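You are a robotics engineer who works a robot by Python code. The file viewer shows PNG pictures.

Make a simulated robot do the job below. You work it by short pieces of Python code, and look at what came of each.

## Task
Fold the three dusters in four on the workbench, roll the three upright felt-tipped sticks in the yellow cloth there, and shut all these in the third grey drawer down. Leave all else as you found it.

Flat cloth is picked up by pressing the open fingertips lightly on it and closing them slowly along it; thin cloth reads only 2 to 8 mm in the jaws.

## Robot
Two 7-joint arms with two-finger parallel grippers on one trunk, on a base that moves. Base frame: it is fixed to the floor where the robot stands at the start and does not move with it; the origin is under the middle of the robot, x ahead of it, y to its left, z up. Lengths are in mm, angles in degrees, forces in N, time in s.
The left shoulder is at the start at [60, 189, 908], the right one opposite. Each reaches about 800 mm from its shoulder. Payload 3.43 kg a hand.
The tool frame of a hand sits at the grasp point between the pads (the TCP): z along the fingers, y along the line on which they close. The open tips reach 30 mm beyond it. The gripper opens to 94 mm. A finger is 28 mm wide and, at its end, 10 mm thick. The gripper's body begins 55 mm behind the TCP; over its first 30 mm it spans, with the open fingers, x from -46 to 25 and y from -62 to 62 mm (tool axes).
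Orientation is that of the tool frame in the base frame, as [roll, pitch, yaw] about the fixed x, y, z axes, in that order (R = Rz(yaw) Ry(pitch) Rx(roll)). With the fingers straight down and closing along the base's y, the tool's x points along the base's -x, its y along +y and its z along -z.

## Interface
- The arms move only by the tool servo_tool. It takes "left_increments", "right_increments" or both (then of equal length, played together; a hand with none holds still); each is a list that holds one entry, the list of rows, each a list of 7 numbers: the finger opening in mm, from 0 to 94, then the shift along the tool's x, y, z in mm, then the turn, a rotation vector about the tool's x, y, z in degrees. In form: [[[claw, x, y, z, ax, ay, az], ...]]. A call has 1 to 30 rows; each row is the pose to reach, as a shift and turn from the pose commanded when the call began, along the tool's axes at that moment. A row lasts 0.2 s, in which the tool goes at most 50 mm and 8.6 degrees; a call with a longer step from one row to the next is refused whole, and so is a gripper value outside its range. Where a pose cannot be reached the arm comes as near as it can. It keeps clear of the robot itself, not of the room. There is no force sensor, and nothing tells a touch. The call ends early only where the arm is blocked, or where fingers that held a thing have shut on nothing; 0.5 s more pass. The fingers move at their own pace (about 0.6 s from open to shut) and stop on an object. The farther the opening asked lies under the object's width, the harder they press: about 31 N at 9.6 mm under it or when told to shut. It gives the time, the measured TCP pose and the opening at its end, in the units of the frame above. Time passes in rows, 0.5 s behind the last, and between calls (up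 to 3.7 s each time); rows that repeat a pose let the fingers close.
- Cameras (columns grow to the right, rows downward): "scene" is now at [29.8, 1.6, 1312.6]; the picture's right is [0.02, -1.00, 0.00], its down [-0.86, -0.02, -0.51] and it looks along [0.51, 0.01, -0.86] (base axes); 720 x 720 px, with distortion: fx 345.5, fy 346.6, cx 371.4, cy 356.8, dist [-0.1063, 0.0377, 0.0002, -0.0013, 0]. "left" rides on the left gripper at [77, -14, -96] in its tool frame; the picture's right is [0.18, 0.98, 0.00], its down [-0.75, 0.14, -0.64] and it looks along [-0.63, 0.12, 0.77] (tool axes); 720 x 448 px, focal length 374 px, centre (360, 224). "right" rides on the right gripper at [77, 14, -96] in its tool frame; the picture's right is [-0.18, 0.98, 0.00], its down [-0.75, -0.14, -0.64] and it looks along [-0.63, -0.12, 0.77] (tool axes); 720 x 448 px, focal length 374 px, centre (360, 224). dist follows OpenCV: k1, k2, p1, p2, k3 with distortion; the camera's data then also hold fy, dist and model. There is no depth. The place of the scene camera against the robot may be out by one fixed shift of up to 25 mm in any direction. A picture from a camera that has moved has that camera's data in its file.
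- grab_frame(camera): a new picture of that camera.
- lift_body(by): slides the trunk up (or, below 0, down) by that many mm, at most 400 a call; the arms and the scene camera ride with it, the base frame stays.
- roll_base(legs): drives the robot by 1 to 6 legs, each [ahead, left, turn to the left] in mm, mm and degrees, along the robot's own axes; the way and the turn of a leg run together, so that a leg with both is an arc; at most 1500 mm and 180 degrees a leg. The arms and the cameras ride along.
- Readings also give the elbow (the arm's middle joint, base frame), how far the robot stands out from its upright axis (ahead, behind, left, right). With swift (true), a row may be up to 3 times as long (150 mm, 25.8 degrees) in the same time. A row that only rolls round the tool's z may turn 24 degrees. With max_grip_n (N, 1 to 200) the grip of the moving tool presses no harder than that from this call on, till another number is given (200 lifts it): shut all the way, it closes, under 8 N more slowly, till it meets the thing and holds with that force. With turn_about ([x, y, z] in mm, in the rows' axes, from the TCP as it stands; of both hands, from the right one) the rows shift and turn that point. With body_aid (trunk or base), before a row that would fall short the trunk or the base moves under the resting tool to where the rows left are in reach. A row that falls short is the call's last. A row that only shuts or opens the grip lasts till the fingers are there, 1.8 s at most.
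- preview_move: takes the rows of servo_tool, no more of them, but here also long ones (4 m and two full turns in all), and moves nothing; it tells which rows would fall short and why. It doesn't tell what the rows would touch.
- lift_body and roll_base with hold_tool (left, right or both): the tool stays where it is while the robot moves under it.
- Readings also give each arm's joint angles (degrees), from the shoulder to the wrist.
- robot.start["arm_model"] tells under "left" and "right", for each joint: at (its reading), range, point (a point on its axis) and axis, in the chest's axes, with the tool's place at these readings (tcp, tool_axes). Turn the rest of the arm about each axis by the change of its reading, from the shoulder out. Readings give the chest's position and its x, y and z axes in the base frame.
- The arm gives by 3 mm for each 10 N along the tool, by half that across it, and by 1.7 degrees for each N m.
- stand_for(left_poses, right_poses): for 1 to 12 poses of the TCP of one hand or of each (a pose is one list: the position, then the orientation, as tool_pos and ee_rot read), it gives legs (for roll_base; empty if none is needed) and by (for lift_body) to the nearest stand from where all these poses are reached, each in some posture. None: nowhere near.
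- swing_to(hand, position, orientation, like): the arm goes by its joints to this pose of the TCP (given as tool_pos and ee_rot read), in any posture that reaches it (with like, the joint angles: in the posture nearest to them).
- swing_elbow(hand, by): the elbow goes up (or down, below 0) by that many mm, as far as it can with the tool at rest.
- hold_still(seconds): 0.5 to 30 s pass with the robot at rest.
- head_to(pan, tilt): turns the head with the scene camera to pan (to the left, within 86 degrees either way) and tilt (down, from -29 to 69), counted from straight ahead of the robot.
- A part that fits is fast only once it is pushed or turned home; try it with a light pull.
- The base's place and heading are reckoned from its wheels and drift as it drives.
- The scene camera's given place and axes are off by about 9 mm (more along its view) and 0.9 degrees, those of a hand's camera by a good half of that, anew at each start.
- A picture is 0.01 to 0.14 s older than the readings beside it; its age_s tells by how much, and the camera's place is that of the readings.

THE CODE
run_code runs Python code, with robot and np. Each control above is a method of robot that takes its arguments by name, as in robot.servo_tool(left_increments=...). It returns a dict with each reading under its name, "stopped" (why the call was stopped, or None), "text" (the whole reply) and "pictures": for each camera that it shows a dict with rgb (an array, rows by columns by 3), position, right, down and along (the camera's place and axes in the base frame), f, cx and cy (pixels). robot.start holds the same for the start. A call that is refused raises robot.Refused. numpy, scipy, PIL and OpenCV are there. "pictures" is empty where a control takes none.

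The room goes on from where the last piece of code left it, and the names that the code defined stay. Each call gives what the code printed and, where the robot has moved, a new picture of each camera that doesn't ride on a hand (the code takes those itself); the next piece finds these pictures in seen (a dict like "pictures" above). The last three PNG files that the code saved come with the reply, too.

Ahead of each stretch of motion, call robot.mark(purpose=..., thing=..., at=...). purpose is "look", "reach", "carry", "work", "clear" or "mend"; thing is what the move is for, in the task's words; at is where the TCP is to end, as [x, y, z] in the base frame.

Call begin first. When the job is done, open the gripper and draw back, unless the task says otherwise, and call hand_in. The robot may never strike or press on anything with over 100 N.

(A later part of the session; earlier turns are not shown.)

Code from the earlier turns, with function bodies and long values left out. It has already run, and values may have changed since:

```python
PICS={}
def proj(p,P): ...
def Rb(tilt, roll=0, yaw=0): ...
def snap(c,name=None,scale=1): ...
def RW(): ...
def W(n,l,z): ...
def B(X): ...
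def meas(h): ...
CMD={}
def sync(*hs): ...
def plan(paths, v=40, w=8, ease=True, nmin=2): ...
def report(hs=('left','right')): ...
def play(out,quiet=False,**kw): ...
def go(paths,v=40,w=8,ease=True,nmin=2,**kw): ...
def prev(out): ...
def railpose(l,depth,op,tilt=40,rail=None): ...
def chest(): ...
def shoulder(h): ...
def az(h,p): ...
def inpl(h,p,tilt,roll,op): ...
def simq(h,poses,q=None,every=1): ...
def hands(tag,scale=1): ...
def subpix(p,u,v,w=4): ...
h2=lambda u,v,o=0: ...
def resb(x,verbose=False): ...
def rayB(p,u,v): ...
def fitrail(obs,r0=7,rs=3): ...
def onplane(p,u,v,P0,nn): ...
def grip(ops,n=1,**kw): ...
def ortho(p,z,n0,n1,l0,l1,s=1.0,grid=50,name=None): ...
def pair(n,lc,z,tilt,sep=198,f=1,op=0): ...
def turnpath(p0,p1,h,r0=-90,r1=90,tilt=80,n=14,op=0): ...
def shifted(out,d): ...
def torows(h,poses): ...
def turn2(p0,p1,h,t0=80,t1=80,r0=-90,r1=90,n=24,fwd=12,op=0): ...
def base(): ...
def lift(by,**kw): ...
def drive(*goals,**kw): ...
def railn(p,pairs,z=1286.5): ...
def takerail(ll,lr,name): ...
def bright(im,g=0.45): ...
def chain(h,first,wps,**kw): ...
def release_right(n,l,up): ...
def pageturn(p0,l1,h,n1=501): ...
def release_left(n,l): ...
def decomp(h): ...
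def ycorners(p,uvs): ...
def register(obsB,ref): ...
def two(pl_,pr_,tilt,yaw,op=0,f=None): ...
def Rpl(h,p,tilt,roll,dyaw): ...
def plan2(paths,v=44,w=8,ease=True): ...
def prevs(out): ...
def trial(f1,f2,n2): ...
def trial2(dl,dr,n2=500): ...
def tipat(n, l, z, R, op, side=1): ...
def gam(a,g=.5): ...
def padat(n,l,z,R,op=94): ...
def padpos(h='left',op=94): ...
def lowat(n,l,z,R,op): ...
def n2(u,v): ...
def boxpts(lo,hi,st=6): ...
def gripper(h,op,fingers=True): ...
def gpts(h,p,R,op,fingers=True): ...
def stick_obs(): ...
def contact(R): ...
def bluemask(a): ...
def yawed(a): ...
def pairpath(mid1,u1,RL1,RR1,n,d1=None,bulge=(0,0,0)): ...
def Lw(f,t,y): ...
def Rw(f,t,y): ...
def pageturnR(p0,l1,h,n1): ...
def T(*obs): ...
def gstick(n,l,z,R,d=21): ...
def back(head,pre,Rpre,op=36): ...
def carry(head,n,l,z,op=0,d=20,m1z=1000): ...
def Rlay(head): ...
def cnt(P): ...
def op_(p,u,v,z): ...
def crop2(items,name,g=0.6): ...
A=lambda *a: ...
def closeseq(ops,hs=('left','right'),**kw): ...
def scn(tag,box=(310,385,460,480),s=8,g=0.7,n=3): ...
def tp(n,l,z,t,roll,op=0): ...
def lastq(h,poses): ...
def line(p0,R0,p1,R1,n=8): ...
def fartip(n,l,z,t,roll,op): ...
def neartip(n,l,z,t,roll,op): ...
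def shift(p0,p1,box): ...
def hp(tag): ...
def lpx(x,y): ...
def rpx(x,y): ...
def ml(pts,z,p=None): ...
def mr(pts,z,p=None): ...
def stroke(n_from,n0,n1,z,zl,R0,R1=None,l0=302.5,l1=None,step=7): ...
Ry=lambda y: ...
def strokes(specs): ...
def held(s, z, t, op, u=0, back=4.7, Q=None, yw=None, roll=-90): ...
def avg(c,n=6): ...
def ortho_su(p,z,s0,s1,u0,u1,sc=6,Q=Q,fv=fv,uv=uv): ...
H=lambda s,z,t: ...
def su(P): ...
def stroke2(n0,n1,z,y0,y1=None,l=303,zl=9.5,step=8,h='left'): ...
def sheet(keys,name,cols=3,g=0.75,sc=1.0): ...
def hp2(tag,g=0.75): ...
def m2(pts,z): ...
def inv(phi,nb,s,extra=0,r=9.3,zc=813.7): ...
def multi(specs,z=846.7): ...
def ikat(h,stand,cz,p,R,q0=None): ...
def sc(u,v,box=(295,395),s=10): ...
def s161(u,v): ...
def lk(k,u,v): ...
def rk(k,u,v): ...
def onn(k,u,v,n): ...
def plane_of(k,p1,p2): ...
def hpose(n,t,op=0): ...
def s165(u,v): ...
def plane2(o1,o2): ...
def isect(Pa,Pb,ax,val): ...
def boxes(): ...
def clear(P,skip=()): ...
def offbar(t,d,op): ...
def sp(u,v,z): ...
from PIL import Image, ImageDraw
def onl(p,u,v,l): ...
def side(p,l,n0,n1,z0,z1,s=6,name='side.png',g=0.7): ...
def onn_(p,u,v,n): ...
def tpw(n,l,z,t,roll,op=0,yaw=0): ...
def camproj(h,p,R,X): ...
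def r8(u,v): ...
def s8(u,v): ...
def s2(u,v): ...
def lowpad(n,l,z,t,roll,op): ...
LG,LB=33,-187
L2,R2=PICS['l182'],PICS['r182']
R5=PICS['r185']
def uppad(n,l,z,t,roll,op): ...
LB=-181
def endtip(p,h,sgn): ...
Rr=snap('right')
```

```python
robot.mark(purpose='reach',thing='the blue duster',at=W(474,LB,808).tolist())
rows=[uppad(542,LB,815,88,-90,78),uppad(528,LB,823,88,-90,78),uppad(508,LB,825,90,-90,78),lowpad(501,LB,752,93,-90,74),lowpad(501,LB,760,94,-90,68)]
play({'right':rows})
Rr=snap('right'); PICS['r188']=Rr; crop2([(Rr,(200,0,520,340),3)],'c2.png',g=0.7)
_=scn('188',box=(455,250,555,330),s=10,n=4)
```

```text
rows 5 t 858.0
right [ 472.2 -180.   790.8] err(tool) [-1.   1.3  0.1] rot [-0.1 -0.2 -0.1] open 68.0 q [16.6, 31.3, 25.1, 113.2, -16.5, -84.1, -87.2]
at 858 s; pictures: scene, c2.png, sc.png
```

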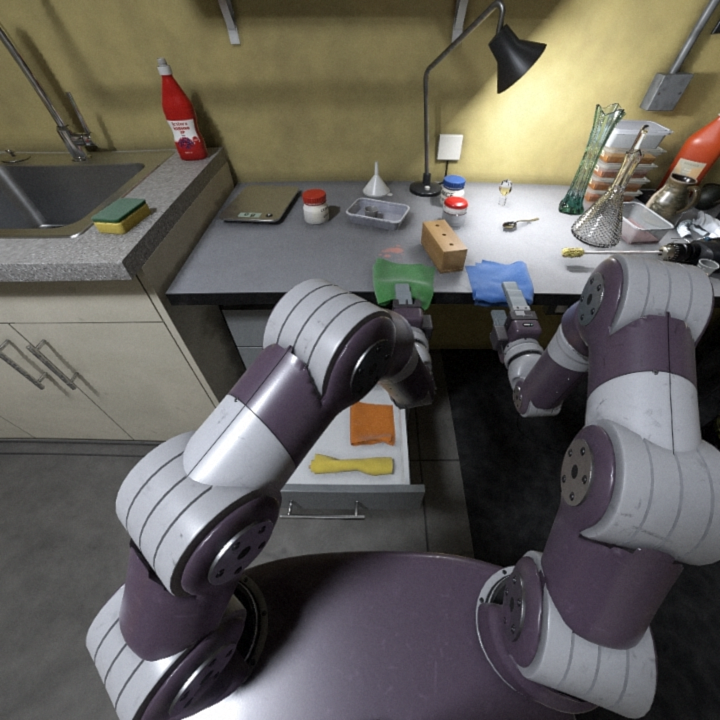

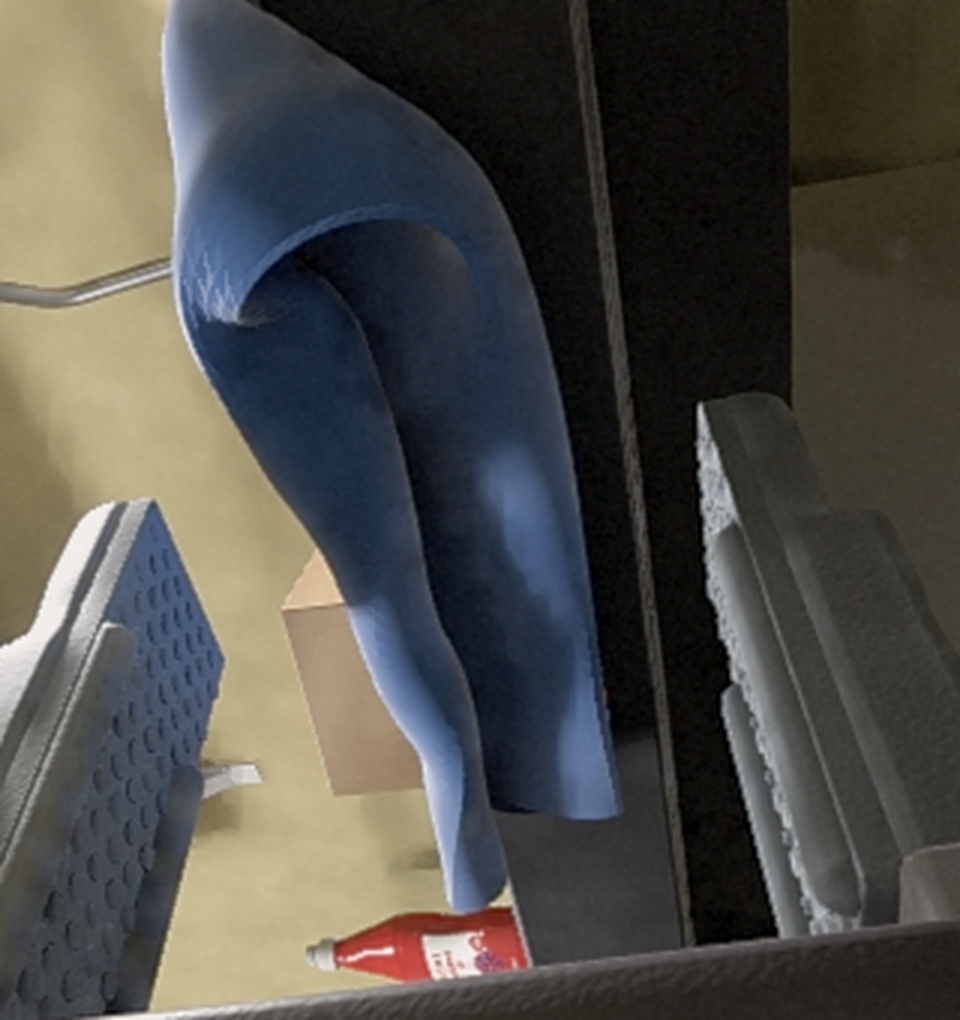

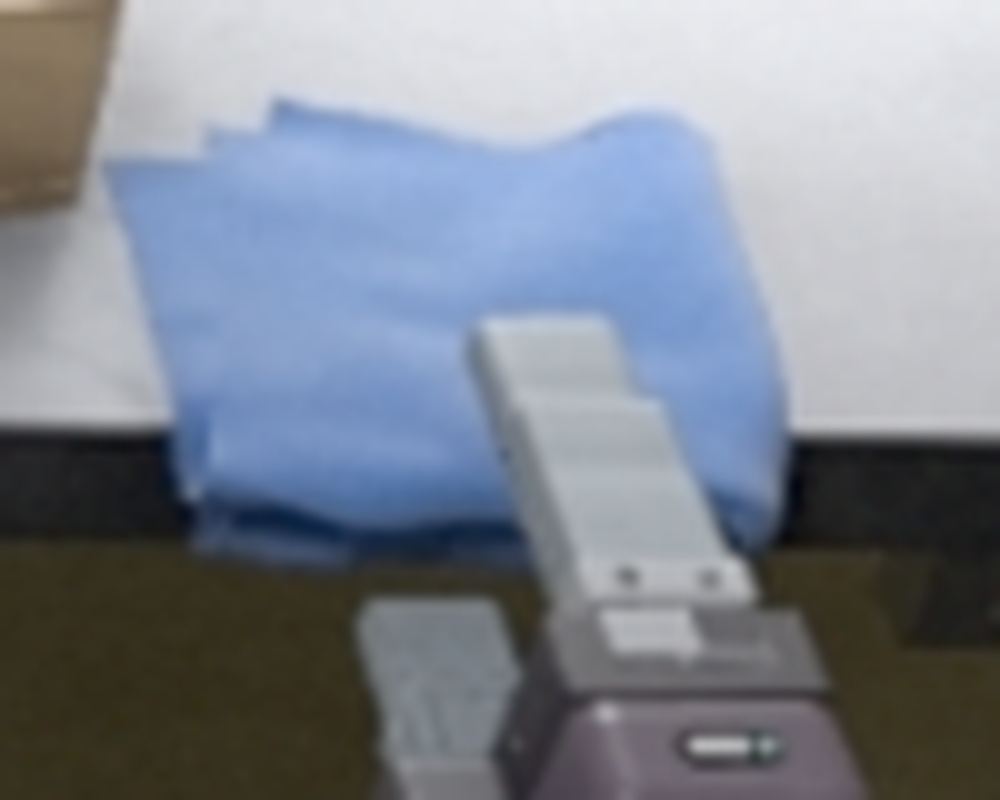

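```python
def r3(u,v): return ('r188',200+u/3-.33,v/3-.33)
def s3(u,v): return ('s188',455+u/10-.45,250+v/10-.45)
print('low corner',T(r3(620,813),s3(196,550)),'top corner',T(r3(470,908),s3(192,498)))
s=PICS['s188']
for z in (772,776,780): print(z,'low edge scene',[np.round(op_(s,*s3(u,v)[1:],z),1).tolist() for u,v in ((300,565),(450,563),(520,566))])
for z in (790,795): print(z,'top edge scene',[np.round(op_(s,*s3(u,v)[1:],z),1).tolist() for u,v in ((300,507),(400,528),(500,520))])
print('bench edge scene',np.round(op_(s,*s3(100,432)[1:],801),1),np.round(op_(s,*s3(100,540)[1:],768.5),1))
for n in (490,497,504): print(n,[onn_(Rr,*r3(u,v)[1:],n).tolist() for u,v in ((560,420),(585,560),(600,660))],'top',[onn_(Rr,*r3(u,v)[1:],n).tolist() for u,v in ((400,430),(420,560),(455,660))])
print('tip',onl(Rr,*r3(700,405)[1:],LB-14))
```

```text
low corner (array([ 502.4, -121. ,  776.9]), np.float64(1.8)) top corner (array([ 490.4, -112.8,  802.1]), np.float64(0.6))
772 low edge scene [[505.9, -146.4, 772.0], [506.9, -179.6, 772.0], [506.1, -194.9, 772.0]]
776 low edge scene [[501.2, -144.4, 776.0], [502.2, -177.3, 776.0], [501.4, -192.4, 776.0]]
780 low edge scene [[496.5, -142.3, 780.0], [497.5, -174.9, 780.0], [496.7, -189.9, 780.0]]
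790 top edge scene [[503.3, -141.5, 790.0], [496.8, -161.3, 790.0], [499.6, -183.5, 790.0]]
795 top edge scene [[497.2, -138.9, 795.0], [490.7, -158.5, 795.0], [493.6, -180.5, 795.0]]
bench edge scene [513.8 -98.8 801. ] [ 517.9 -106.   768.5]
490 [[490.0, -199.8, 774.3], [490.0, -180.3, 774.0], [490.0, -163.9, 774.1]] top [[490.0, -201.4, 792.5], [490.0, -183.3, 794.2], [490.0, -166.6, 793.2]]
497 [[497.0, -196.0, 774.9], [497.0, -175.3, 774.5], [497.0, -157.9, 774.6]] top [[497.0, -197.6, 794.1], [497.0, -178.5, 796.0], [497.0, -160.7, 794.9]]
504 [[504.0, -192.2, 775.5], [504.0, -170.3, 775.1], [504.0, -151.8, 775.2]] top [[504.0, -193.9, 795.8], [504.0, -173.6, 797.8], [504.0, -154.8, 796.6]]
tip [ 497.7 -195.   758.5]
at 858 s; pictures: none, as the robot has not moved
```

```python
play({'right':[lowpad(501,LB,768,94,-90,68),lowpad(501,LB,774,94,-90,68)]})
Rr=snap('right'); crop2([(Rr,(200,0,520,340),3)],'c2.png',g=0.7)
```

```text
rows 2 t 858.8
right [ 472.7 -179.7  804.7] err(tool) [-1.3  1.4  0.7] rot [-0.1 -0.2  0. ] open 68.0 q [16.5, 29.1, 24.3, 114.3, -16.5, -82.2, -86.6]
at 859 s; pictures: scene, c2.png
```

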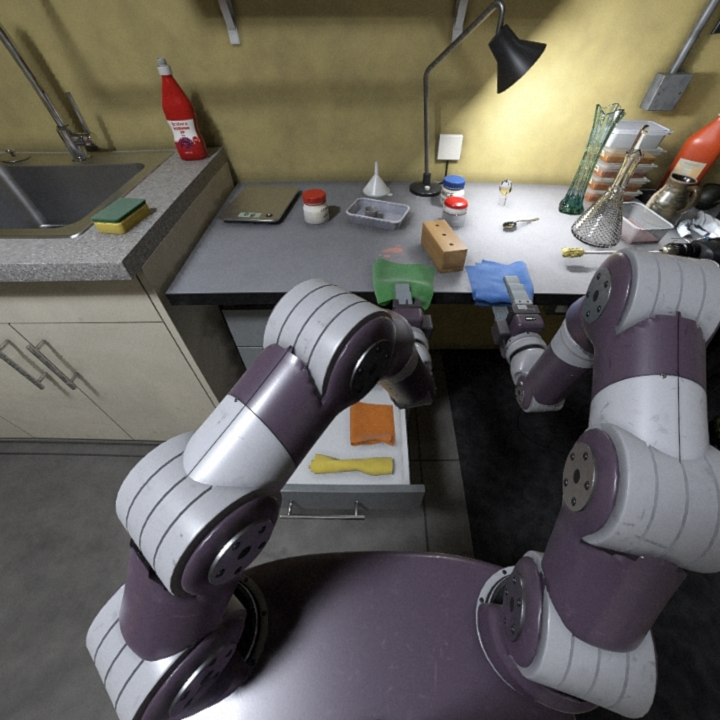

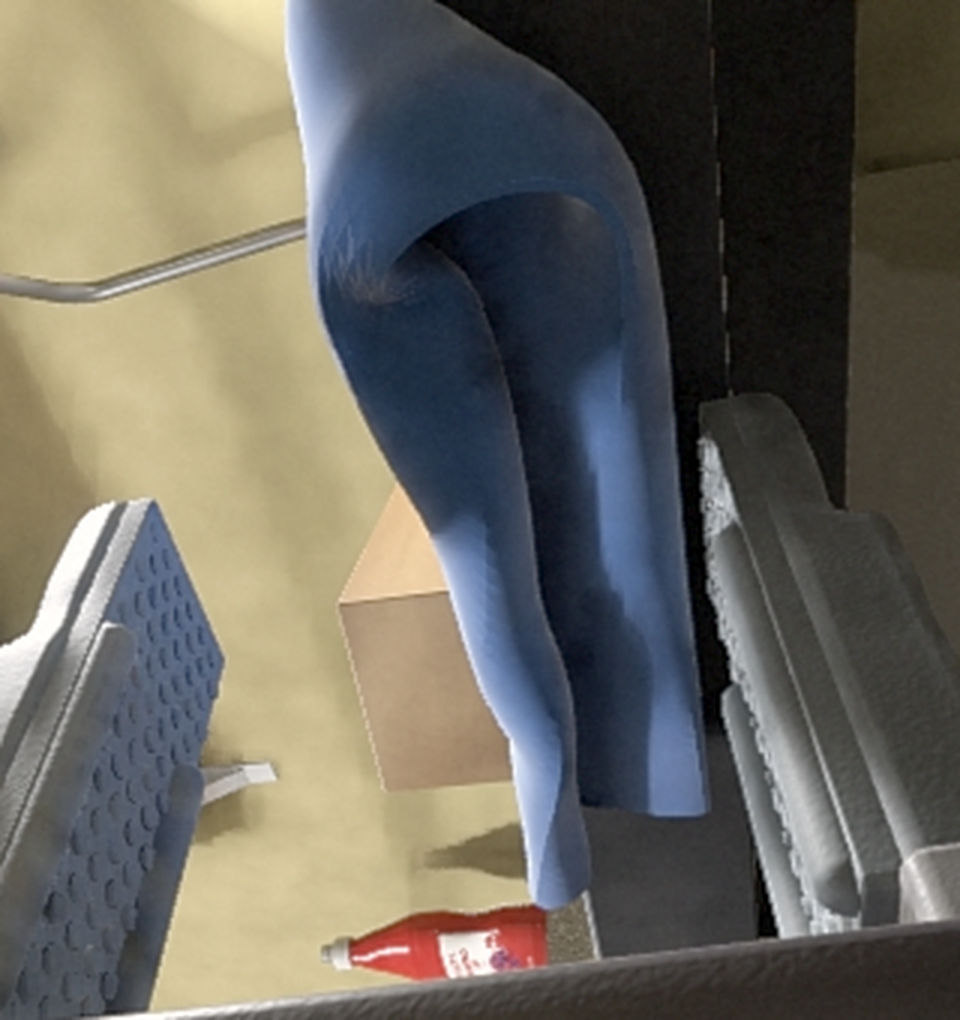

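```python
play({'right':[lowpad(501,LB,779,94,-90,68),lowpad(498.5,LB,783,94,-90,68),lowpad(495.5,LB,788,94,-90,68),lowpad(494.5,LB,795,94,-90,68)]})
Rr=snap('right'); crop2([(Rr,(200,0,520,340),3)],'c2.png',g=0.7)
```

```text
rows 4 t 860.0
right [ 466.6 -179.8  825.9] err(tool) [-1.2  1.2  1. ] rot [ 0.  -0.2 -0.1] open 68.0 q [16.9, 25.1, 23.5, 116.8, -16.9, -80.0, -85.9]
at 860 s; pictures: scene, c2.png
```

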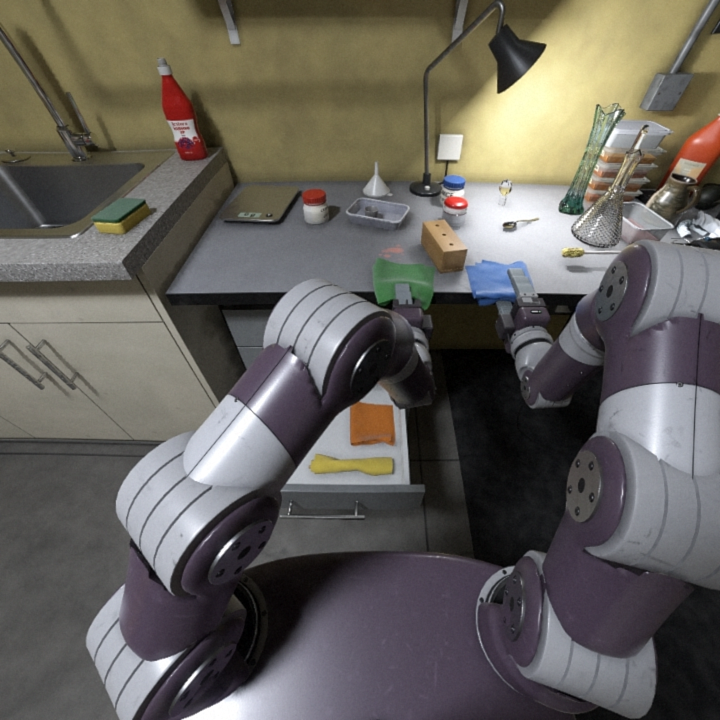

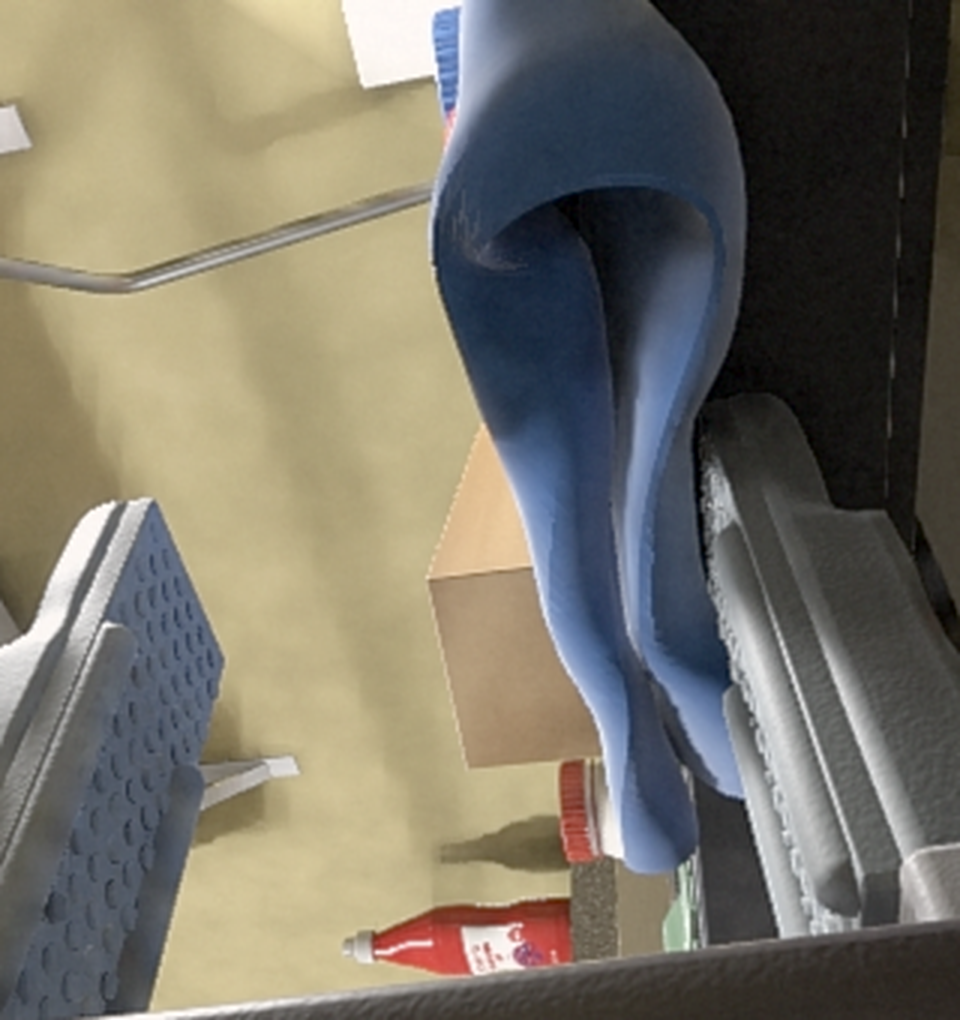

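```python
Rq=Rb(90,-90)
play({'right':[(A(471,LB,828),Rb(92,-90),50.),(A(473.5,LB,829),Rq,32.),(A(474,LB,829),Rq,24.)]})
play({'right':[(A(479,LB,829),Rq,24.),(A(483,LB,829),Rq,24.),(A(483,LB,829),Rq,10.),(A(483,LB,829),Rq,0.),(A(483,LB,829),Rq,0.)]})
Rr=snap('right'); crop2([(Rr,(200,0,520,340),3)],'c2.png',g=0.7)
_=scn('189',box=(360,245,560,345),s=6,n=3)
```

```text
rows 3 t 861.7
right [ 475.2 -180.   827.6] err(tool) [-1.   1.4  1.2] rot [-0.1 -0.2  0.2] open 24.0 q [16.5, 23.9, 21.4, 116.5, -17.2, -72.6, -84.6]
rows 5 t 863.6
right [ 483.8 -180.1  827.4] err(tool) [-0.9  1.6  0.8] rot [-0.2 -0.2 -0. ] open 5.2 q [16.1, 24.9, 20.8, 114.9, -16.9, -71.3, -84.6]
at 867 s; pictures: scene, c2.png, sc.png
```

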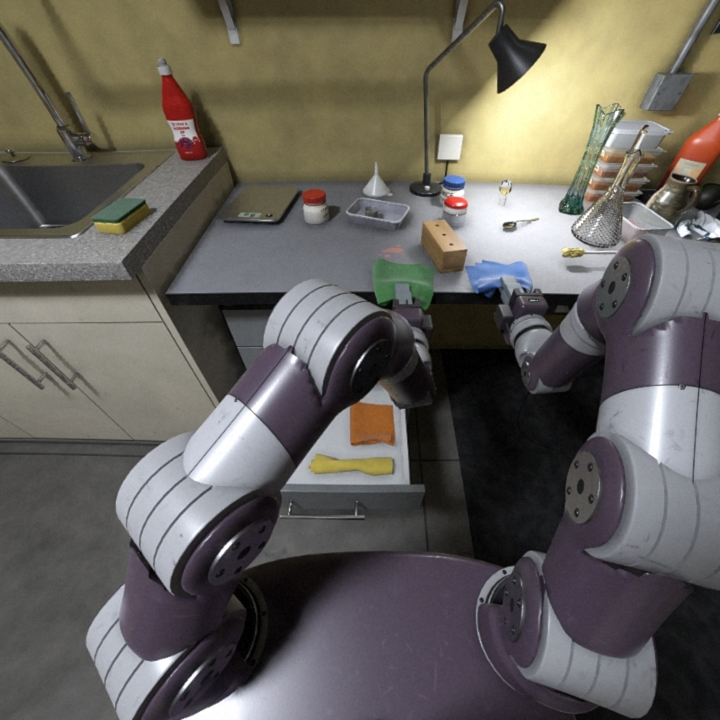

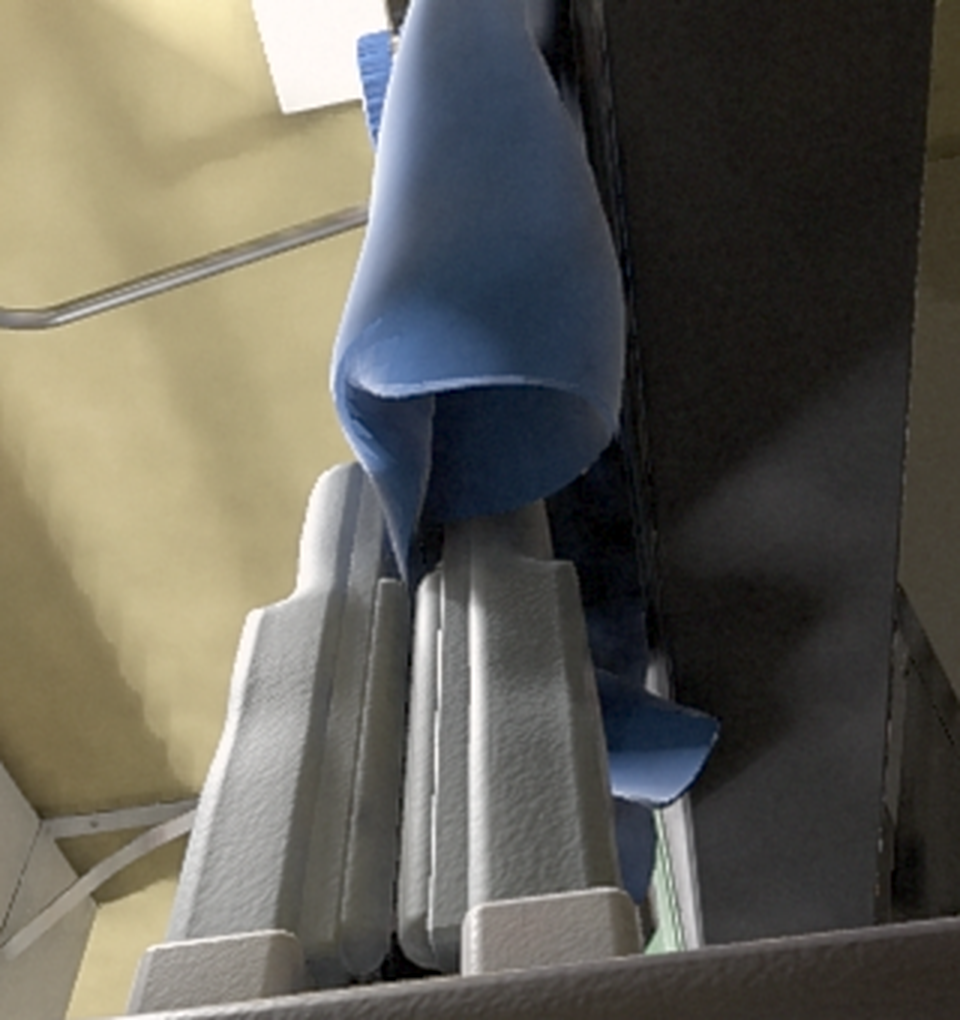

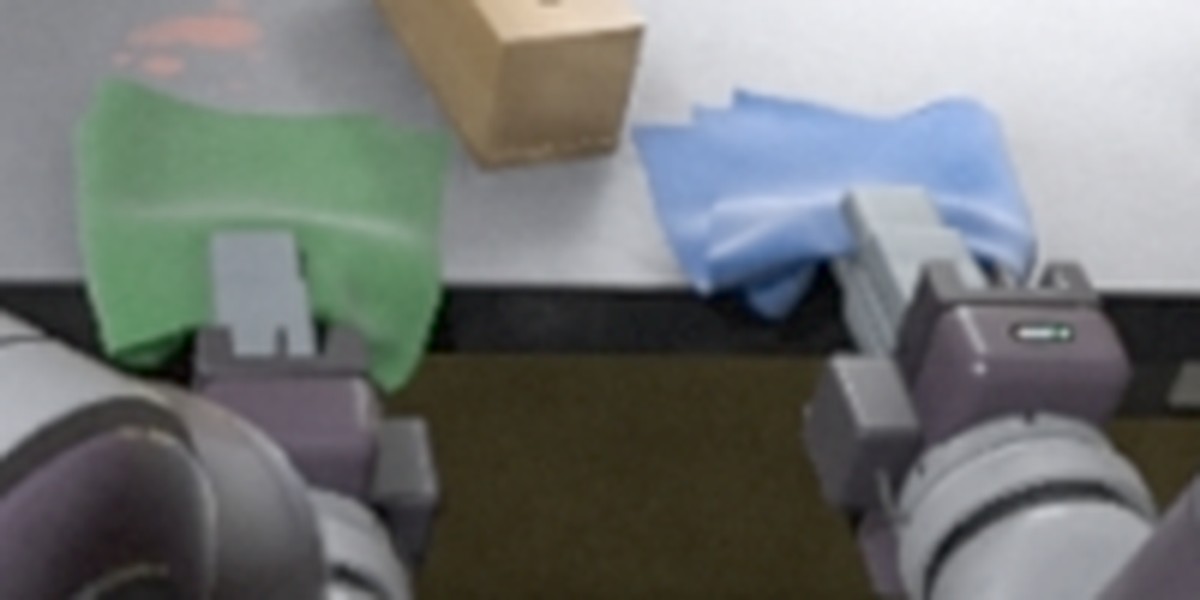

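```python
robot.mark(purpose='carry',thing='the green and the blue duster',at=W(392,335,398).tolist())
play(plan({'right':[(A(478,LB,872),Rb(82,-90),0)],'left':[(A(466,LG+2,850),Rb(82,90),0)]},v=18,w=5))
L,Rr=hp2('190'); _=scn('190',box=(360,245,560,345),s=6,n=3)
```

```text
rows 5 t 870.1
right [ 479.2 -180.1  870.3] err(tool) [-0.9  1.5  1.4] rot [-0.  -0.3  0.1] open 5.2 q [16.3, 16.1, 14.9, 117.9, -20.3, -52.4, -79.5]
left [469.2  35.6 848.8] err(tool) [ 0.6 -0.7  3.4] rot [0.3 0.1 0.1] open 6.4 q [-39.8, 26.8, 16.5, 100.2, 49.8, -55.3, -117.4]
at 875 s; pictures: scene, c.png, sc.png
```

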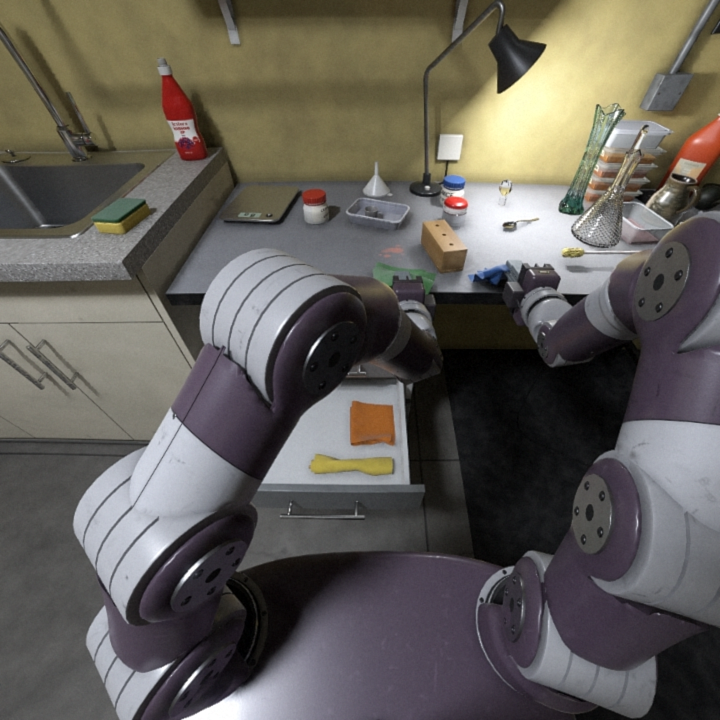

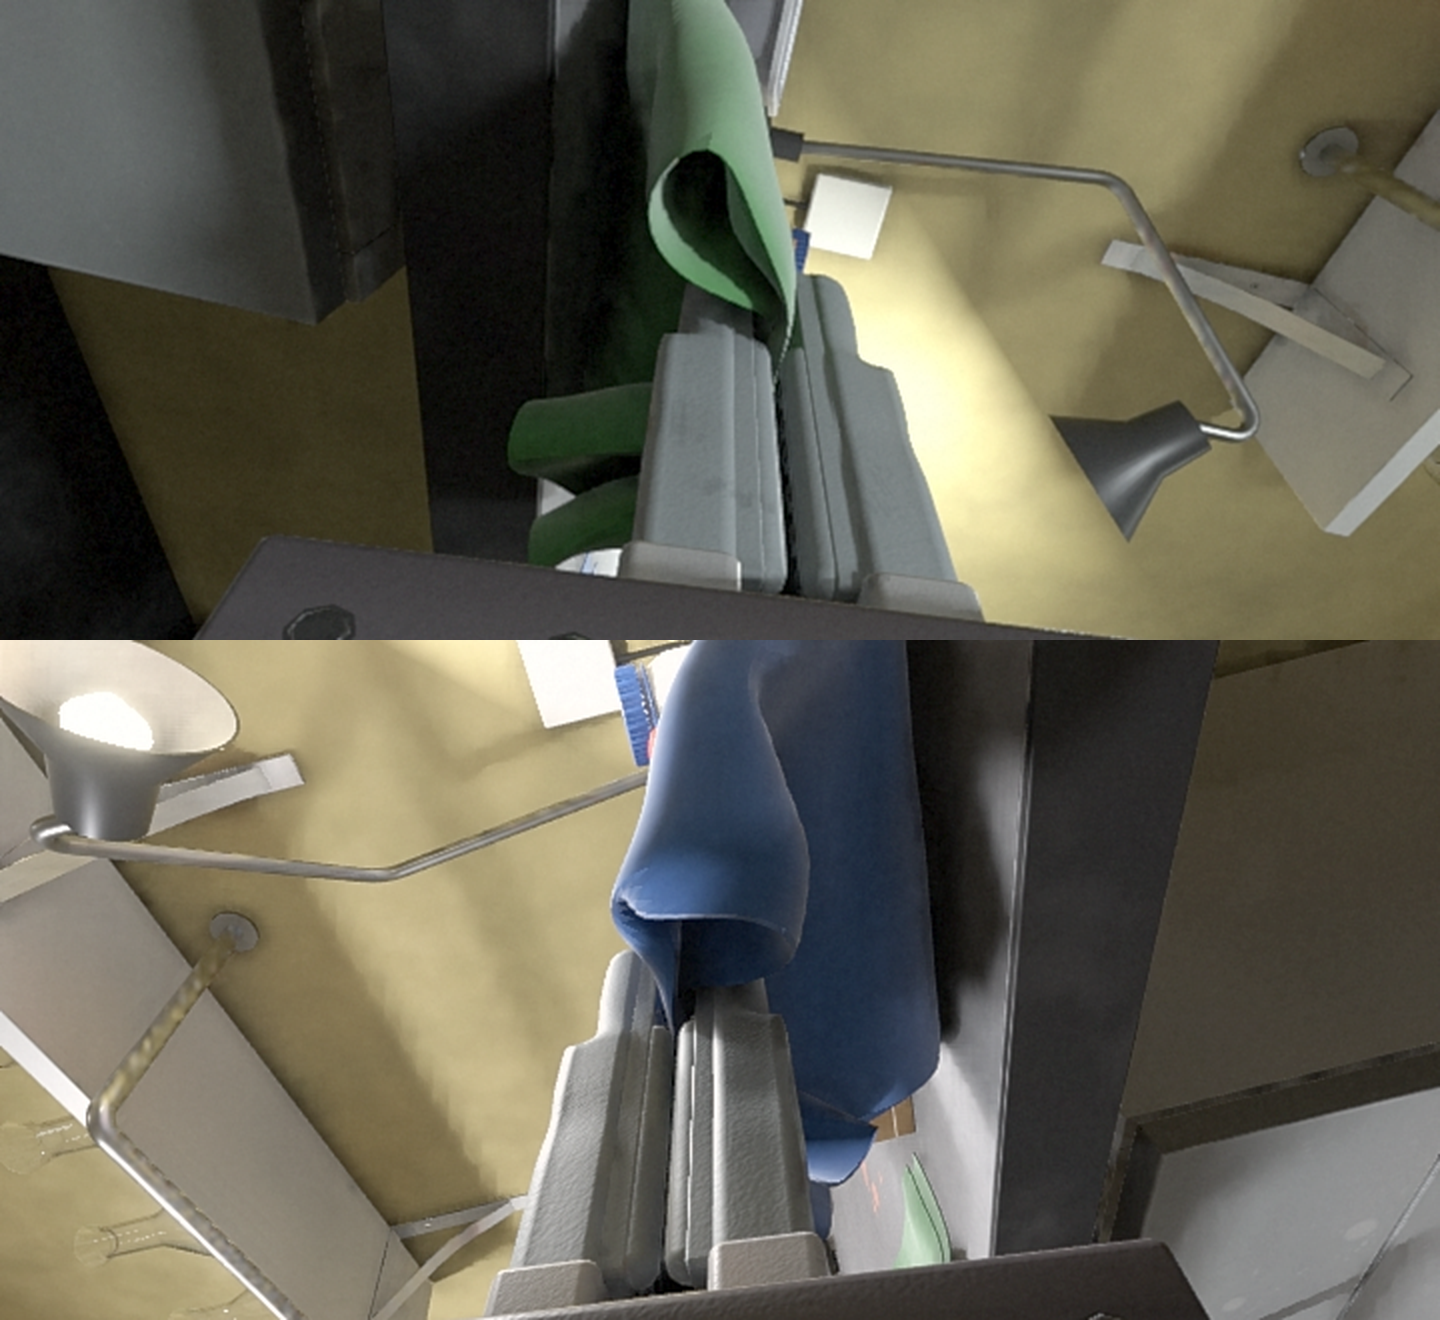

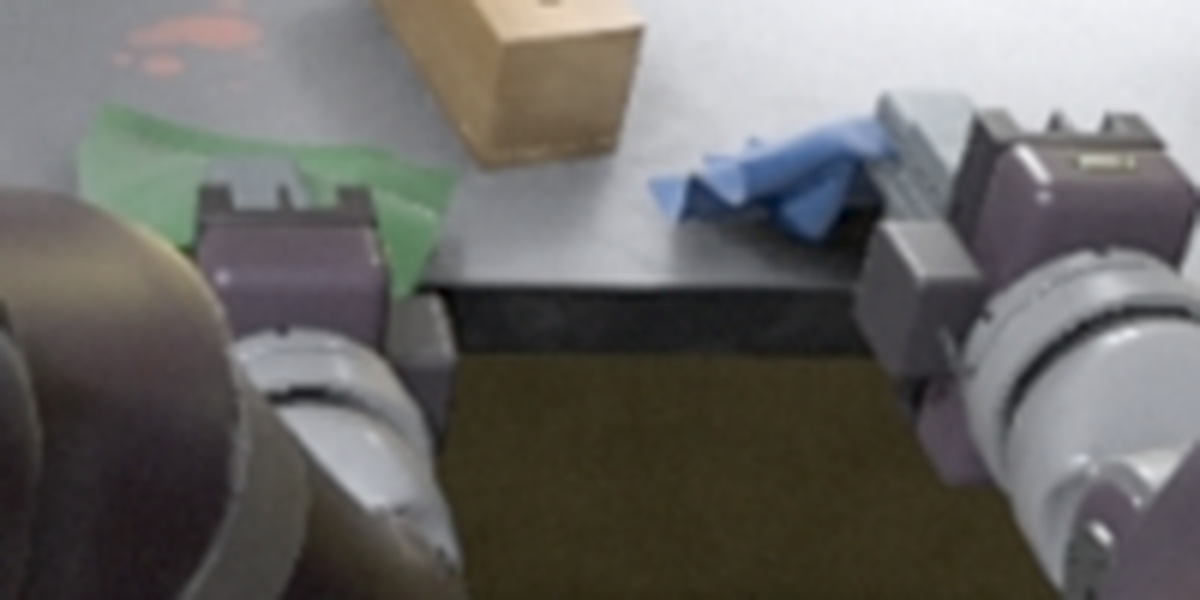

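```python
for h in ('left','right'):
    sync(h); CMD[h][2]=0.
LGd=335
wl=[(392,52,842,66,90,0,0),(358,140,765,52,90,0,0),(380,265,650,45,90,0,0),tpw(430,LGd,545,43,90),tpw(466,LGd,511,51,90),tpw(498,LGd,497,58,90)]
out=plan2({'left':wl},v=36)
_=simq('left',out['left'],every=3)
print([clear(gpts('left',p,R,8)) for p,R,o in out['left']][-8:])
for n,z,t in ((392,402,31),(388,400,30),(394,377,31),(398,377,28),(398,377,34)): print(n,z,t,clear(gpts('left',*tp(n,LGd,z,t,90)[:2],8),skip=('floor',)),clear(gpts('left',*tp(n,LGd,z,t,90)[:2],8),skip=('floor','lwall')))
t=prevs(out); print(t)
```

```text
left 0 [452.  36. 849.] [ -41   24   16  103   53  -53 -119] 0.0
left 3 [378.  68. 830.] [ -43   12   14  117   68  -40 -129] 0.0
left 6 [358. 151. 755.] [ -30    7   24  124   46  -32 -112] 0.0
left 9 [371. 229. 686.] [-13  12  35 120  16 -33 -95] 0.0
left 12 [391. 306. 611.] [  4  26  38 110  -4 -38 -89] 0.0
left 15 [439. 335. 531.] [  8  46  39  91  -9 -46 -89] 0.0
left 17 [475. 335. 510.] [  8  56  38  81  -9 -53 -89] 0.0
[('h1', 101), ('h1', 98), ('h1', 101), ('h2', 86), ('h2', 65), ('h2', 38), ('h2', 18), ('h2', 13)]
392 402 31 ('fwall', 30) ('fwall', 30)
388 400 30 ('fwall', 28) ('fwall', 28)
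394 377 31 ('lwall', 13) ('fwall', 20)
398 377 28 ('lwall', 17) ('fwall', 29)
398 377 34 ('lwall', 8) ('fwall', 19)
every row is in reach
at 880 s; pictures: scene
```

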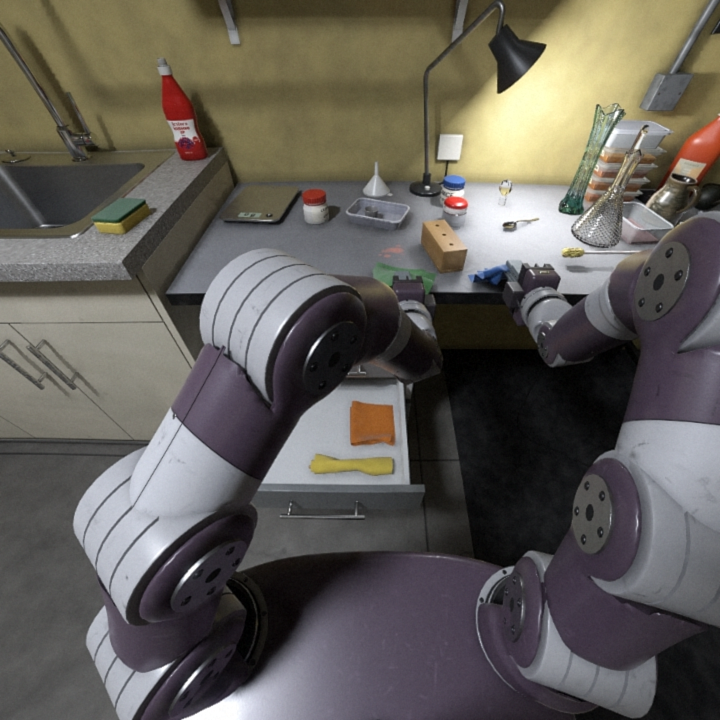

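```python
robot.mark(purpose='carry',thing='the green duster',at=W(383,LGd,400).tolist())
wl[-1]=tpw(495,LGd,495,58,90)
out=plan2({'left':wl},v=36)
play(out)
L=snap('left'); PICS['l191']=L; Image.fromarray(gam(L['rgb'],0.7)).resize((1440,896),Image.LANCZOS).save('c.png')
_=scn('191',box=(220,350,420,510),s=6,n=3)
```

```text
rows 18 t 885.4
left [474.  334.6 507.3] err(tool) [-0.4  0.2  1.9] rot [-0.1 -0.1  0.1] open 6.4 q [7.8, 55.3, 40.4, 79.5, -8.8, -53.5, -89.2]
at 889 s; pictures: scene, c.png, sc.png
```

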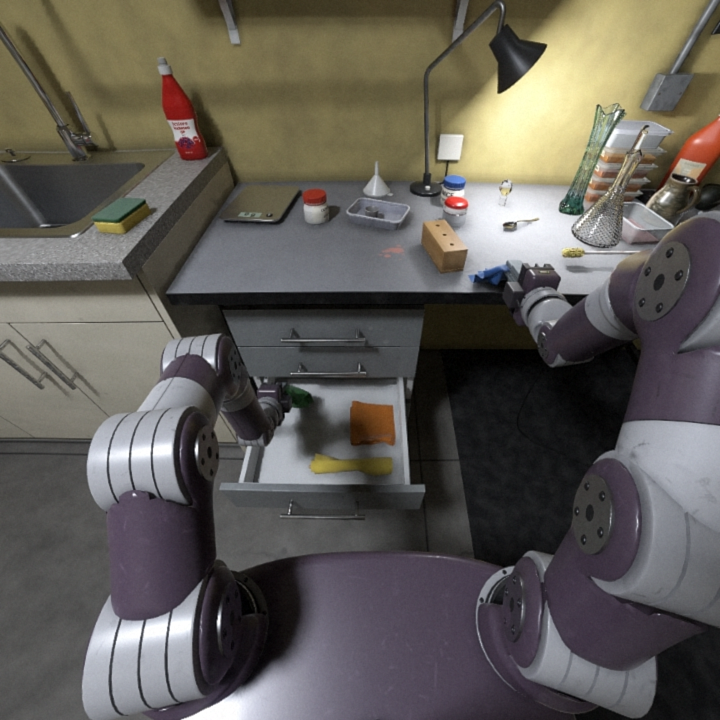

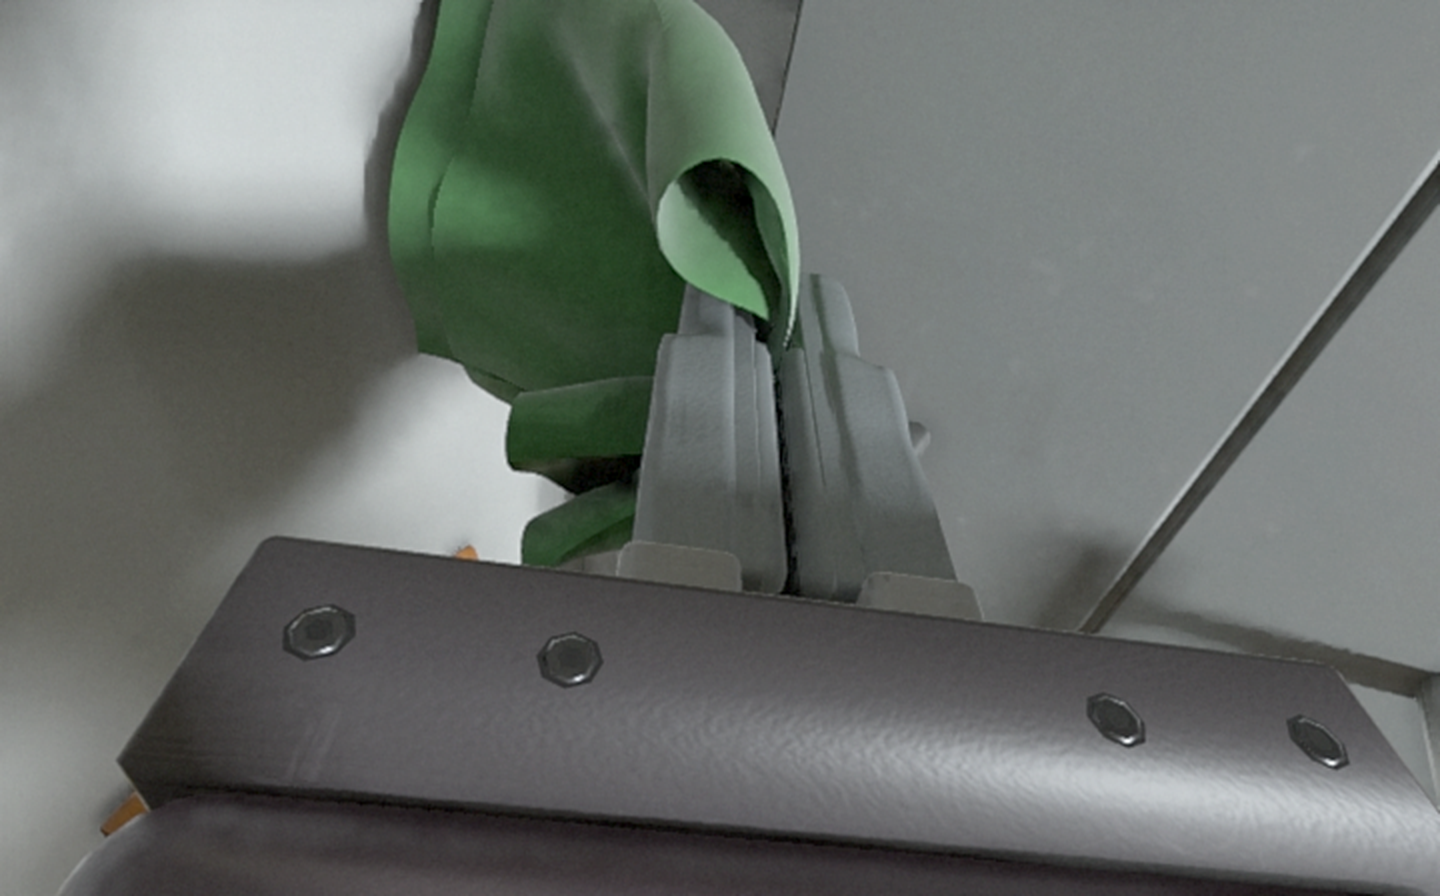

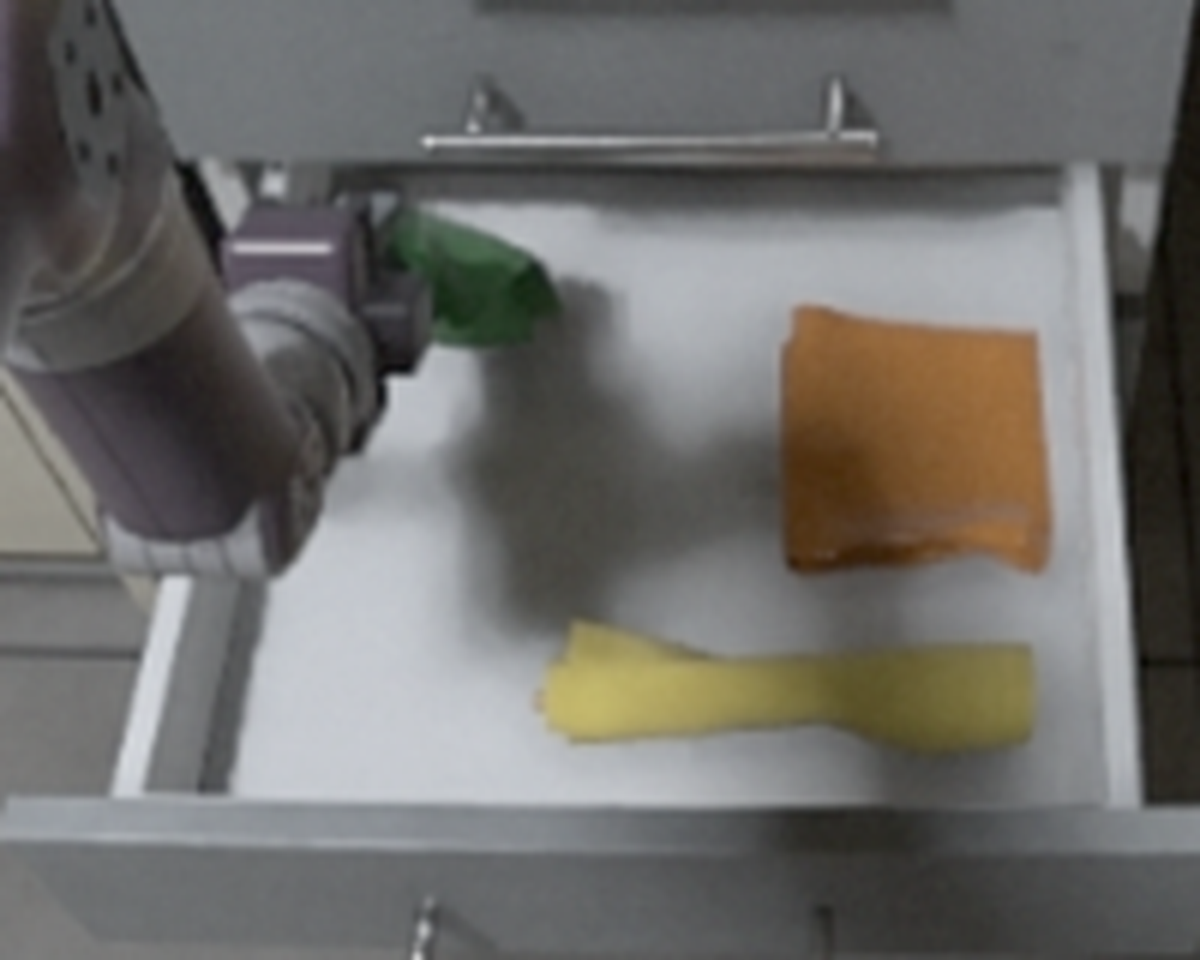

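```python
wl=[tpw(491,LGd,474,57,90),tpw(455,LGd,448,48,90),tpw(412,LGd,424,36,90),tpw(384,LGd,410,29,90)]
out=plan2({'left':wl},v=22,w=5)
print(min(clear(gpts('left',p,R,8))[1] for p,R,o in out['left']))
play(out)
L=snap('left'); PICS['l192']=L; Image.fromarray(gam(L['rgb'],0.7)).resize((1440,896),Image.LANCZOS).save('c.png')
_=scn('192',box=(220,350,420,510),s=6,n=3)
```

```text
23
rows 9 t 895.6
left [373.  334.  430.9] err(tool) [-1.   1.   2.2] rot [-0.4 -0.2  0.2] open 6.4 q [8.4, 55.8, 40.1, 85.2, -9.0, -30.6, -90.1]
at 899 s; pictures: scene, c.png, sc.png
```

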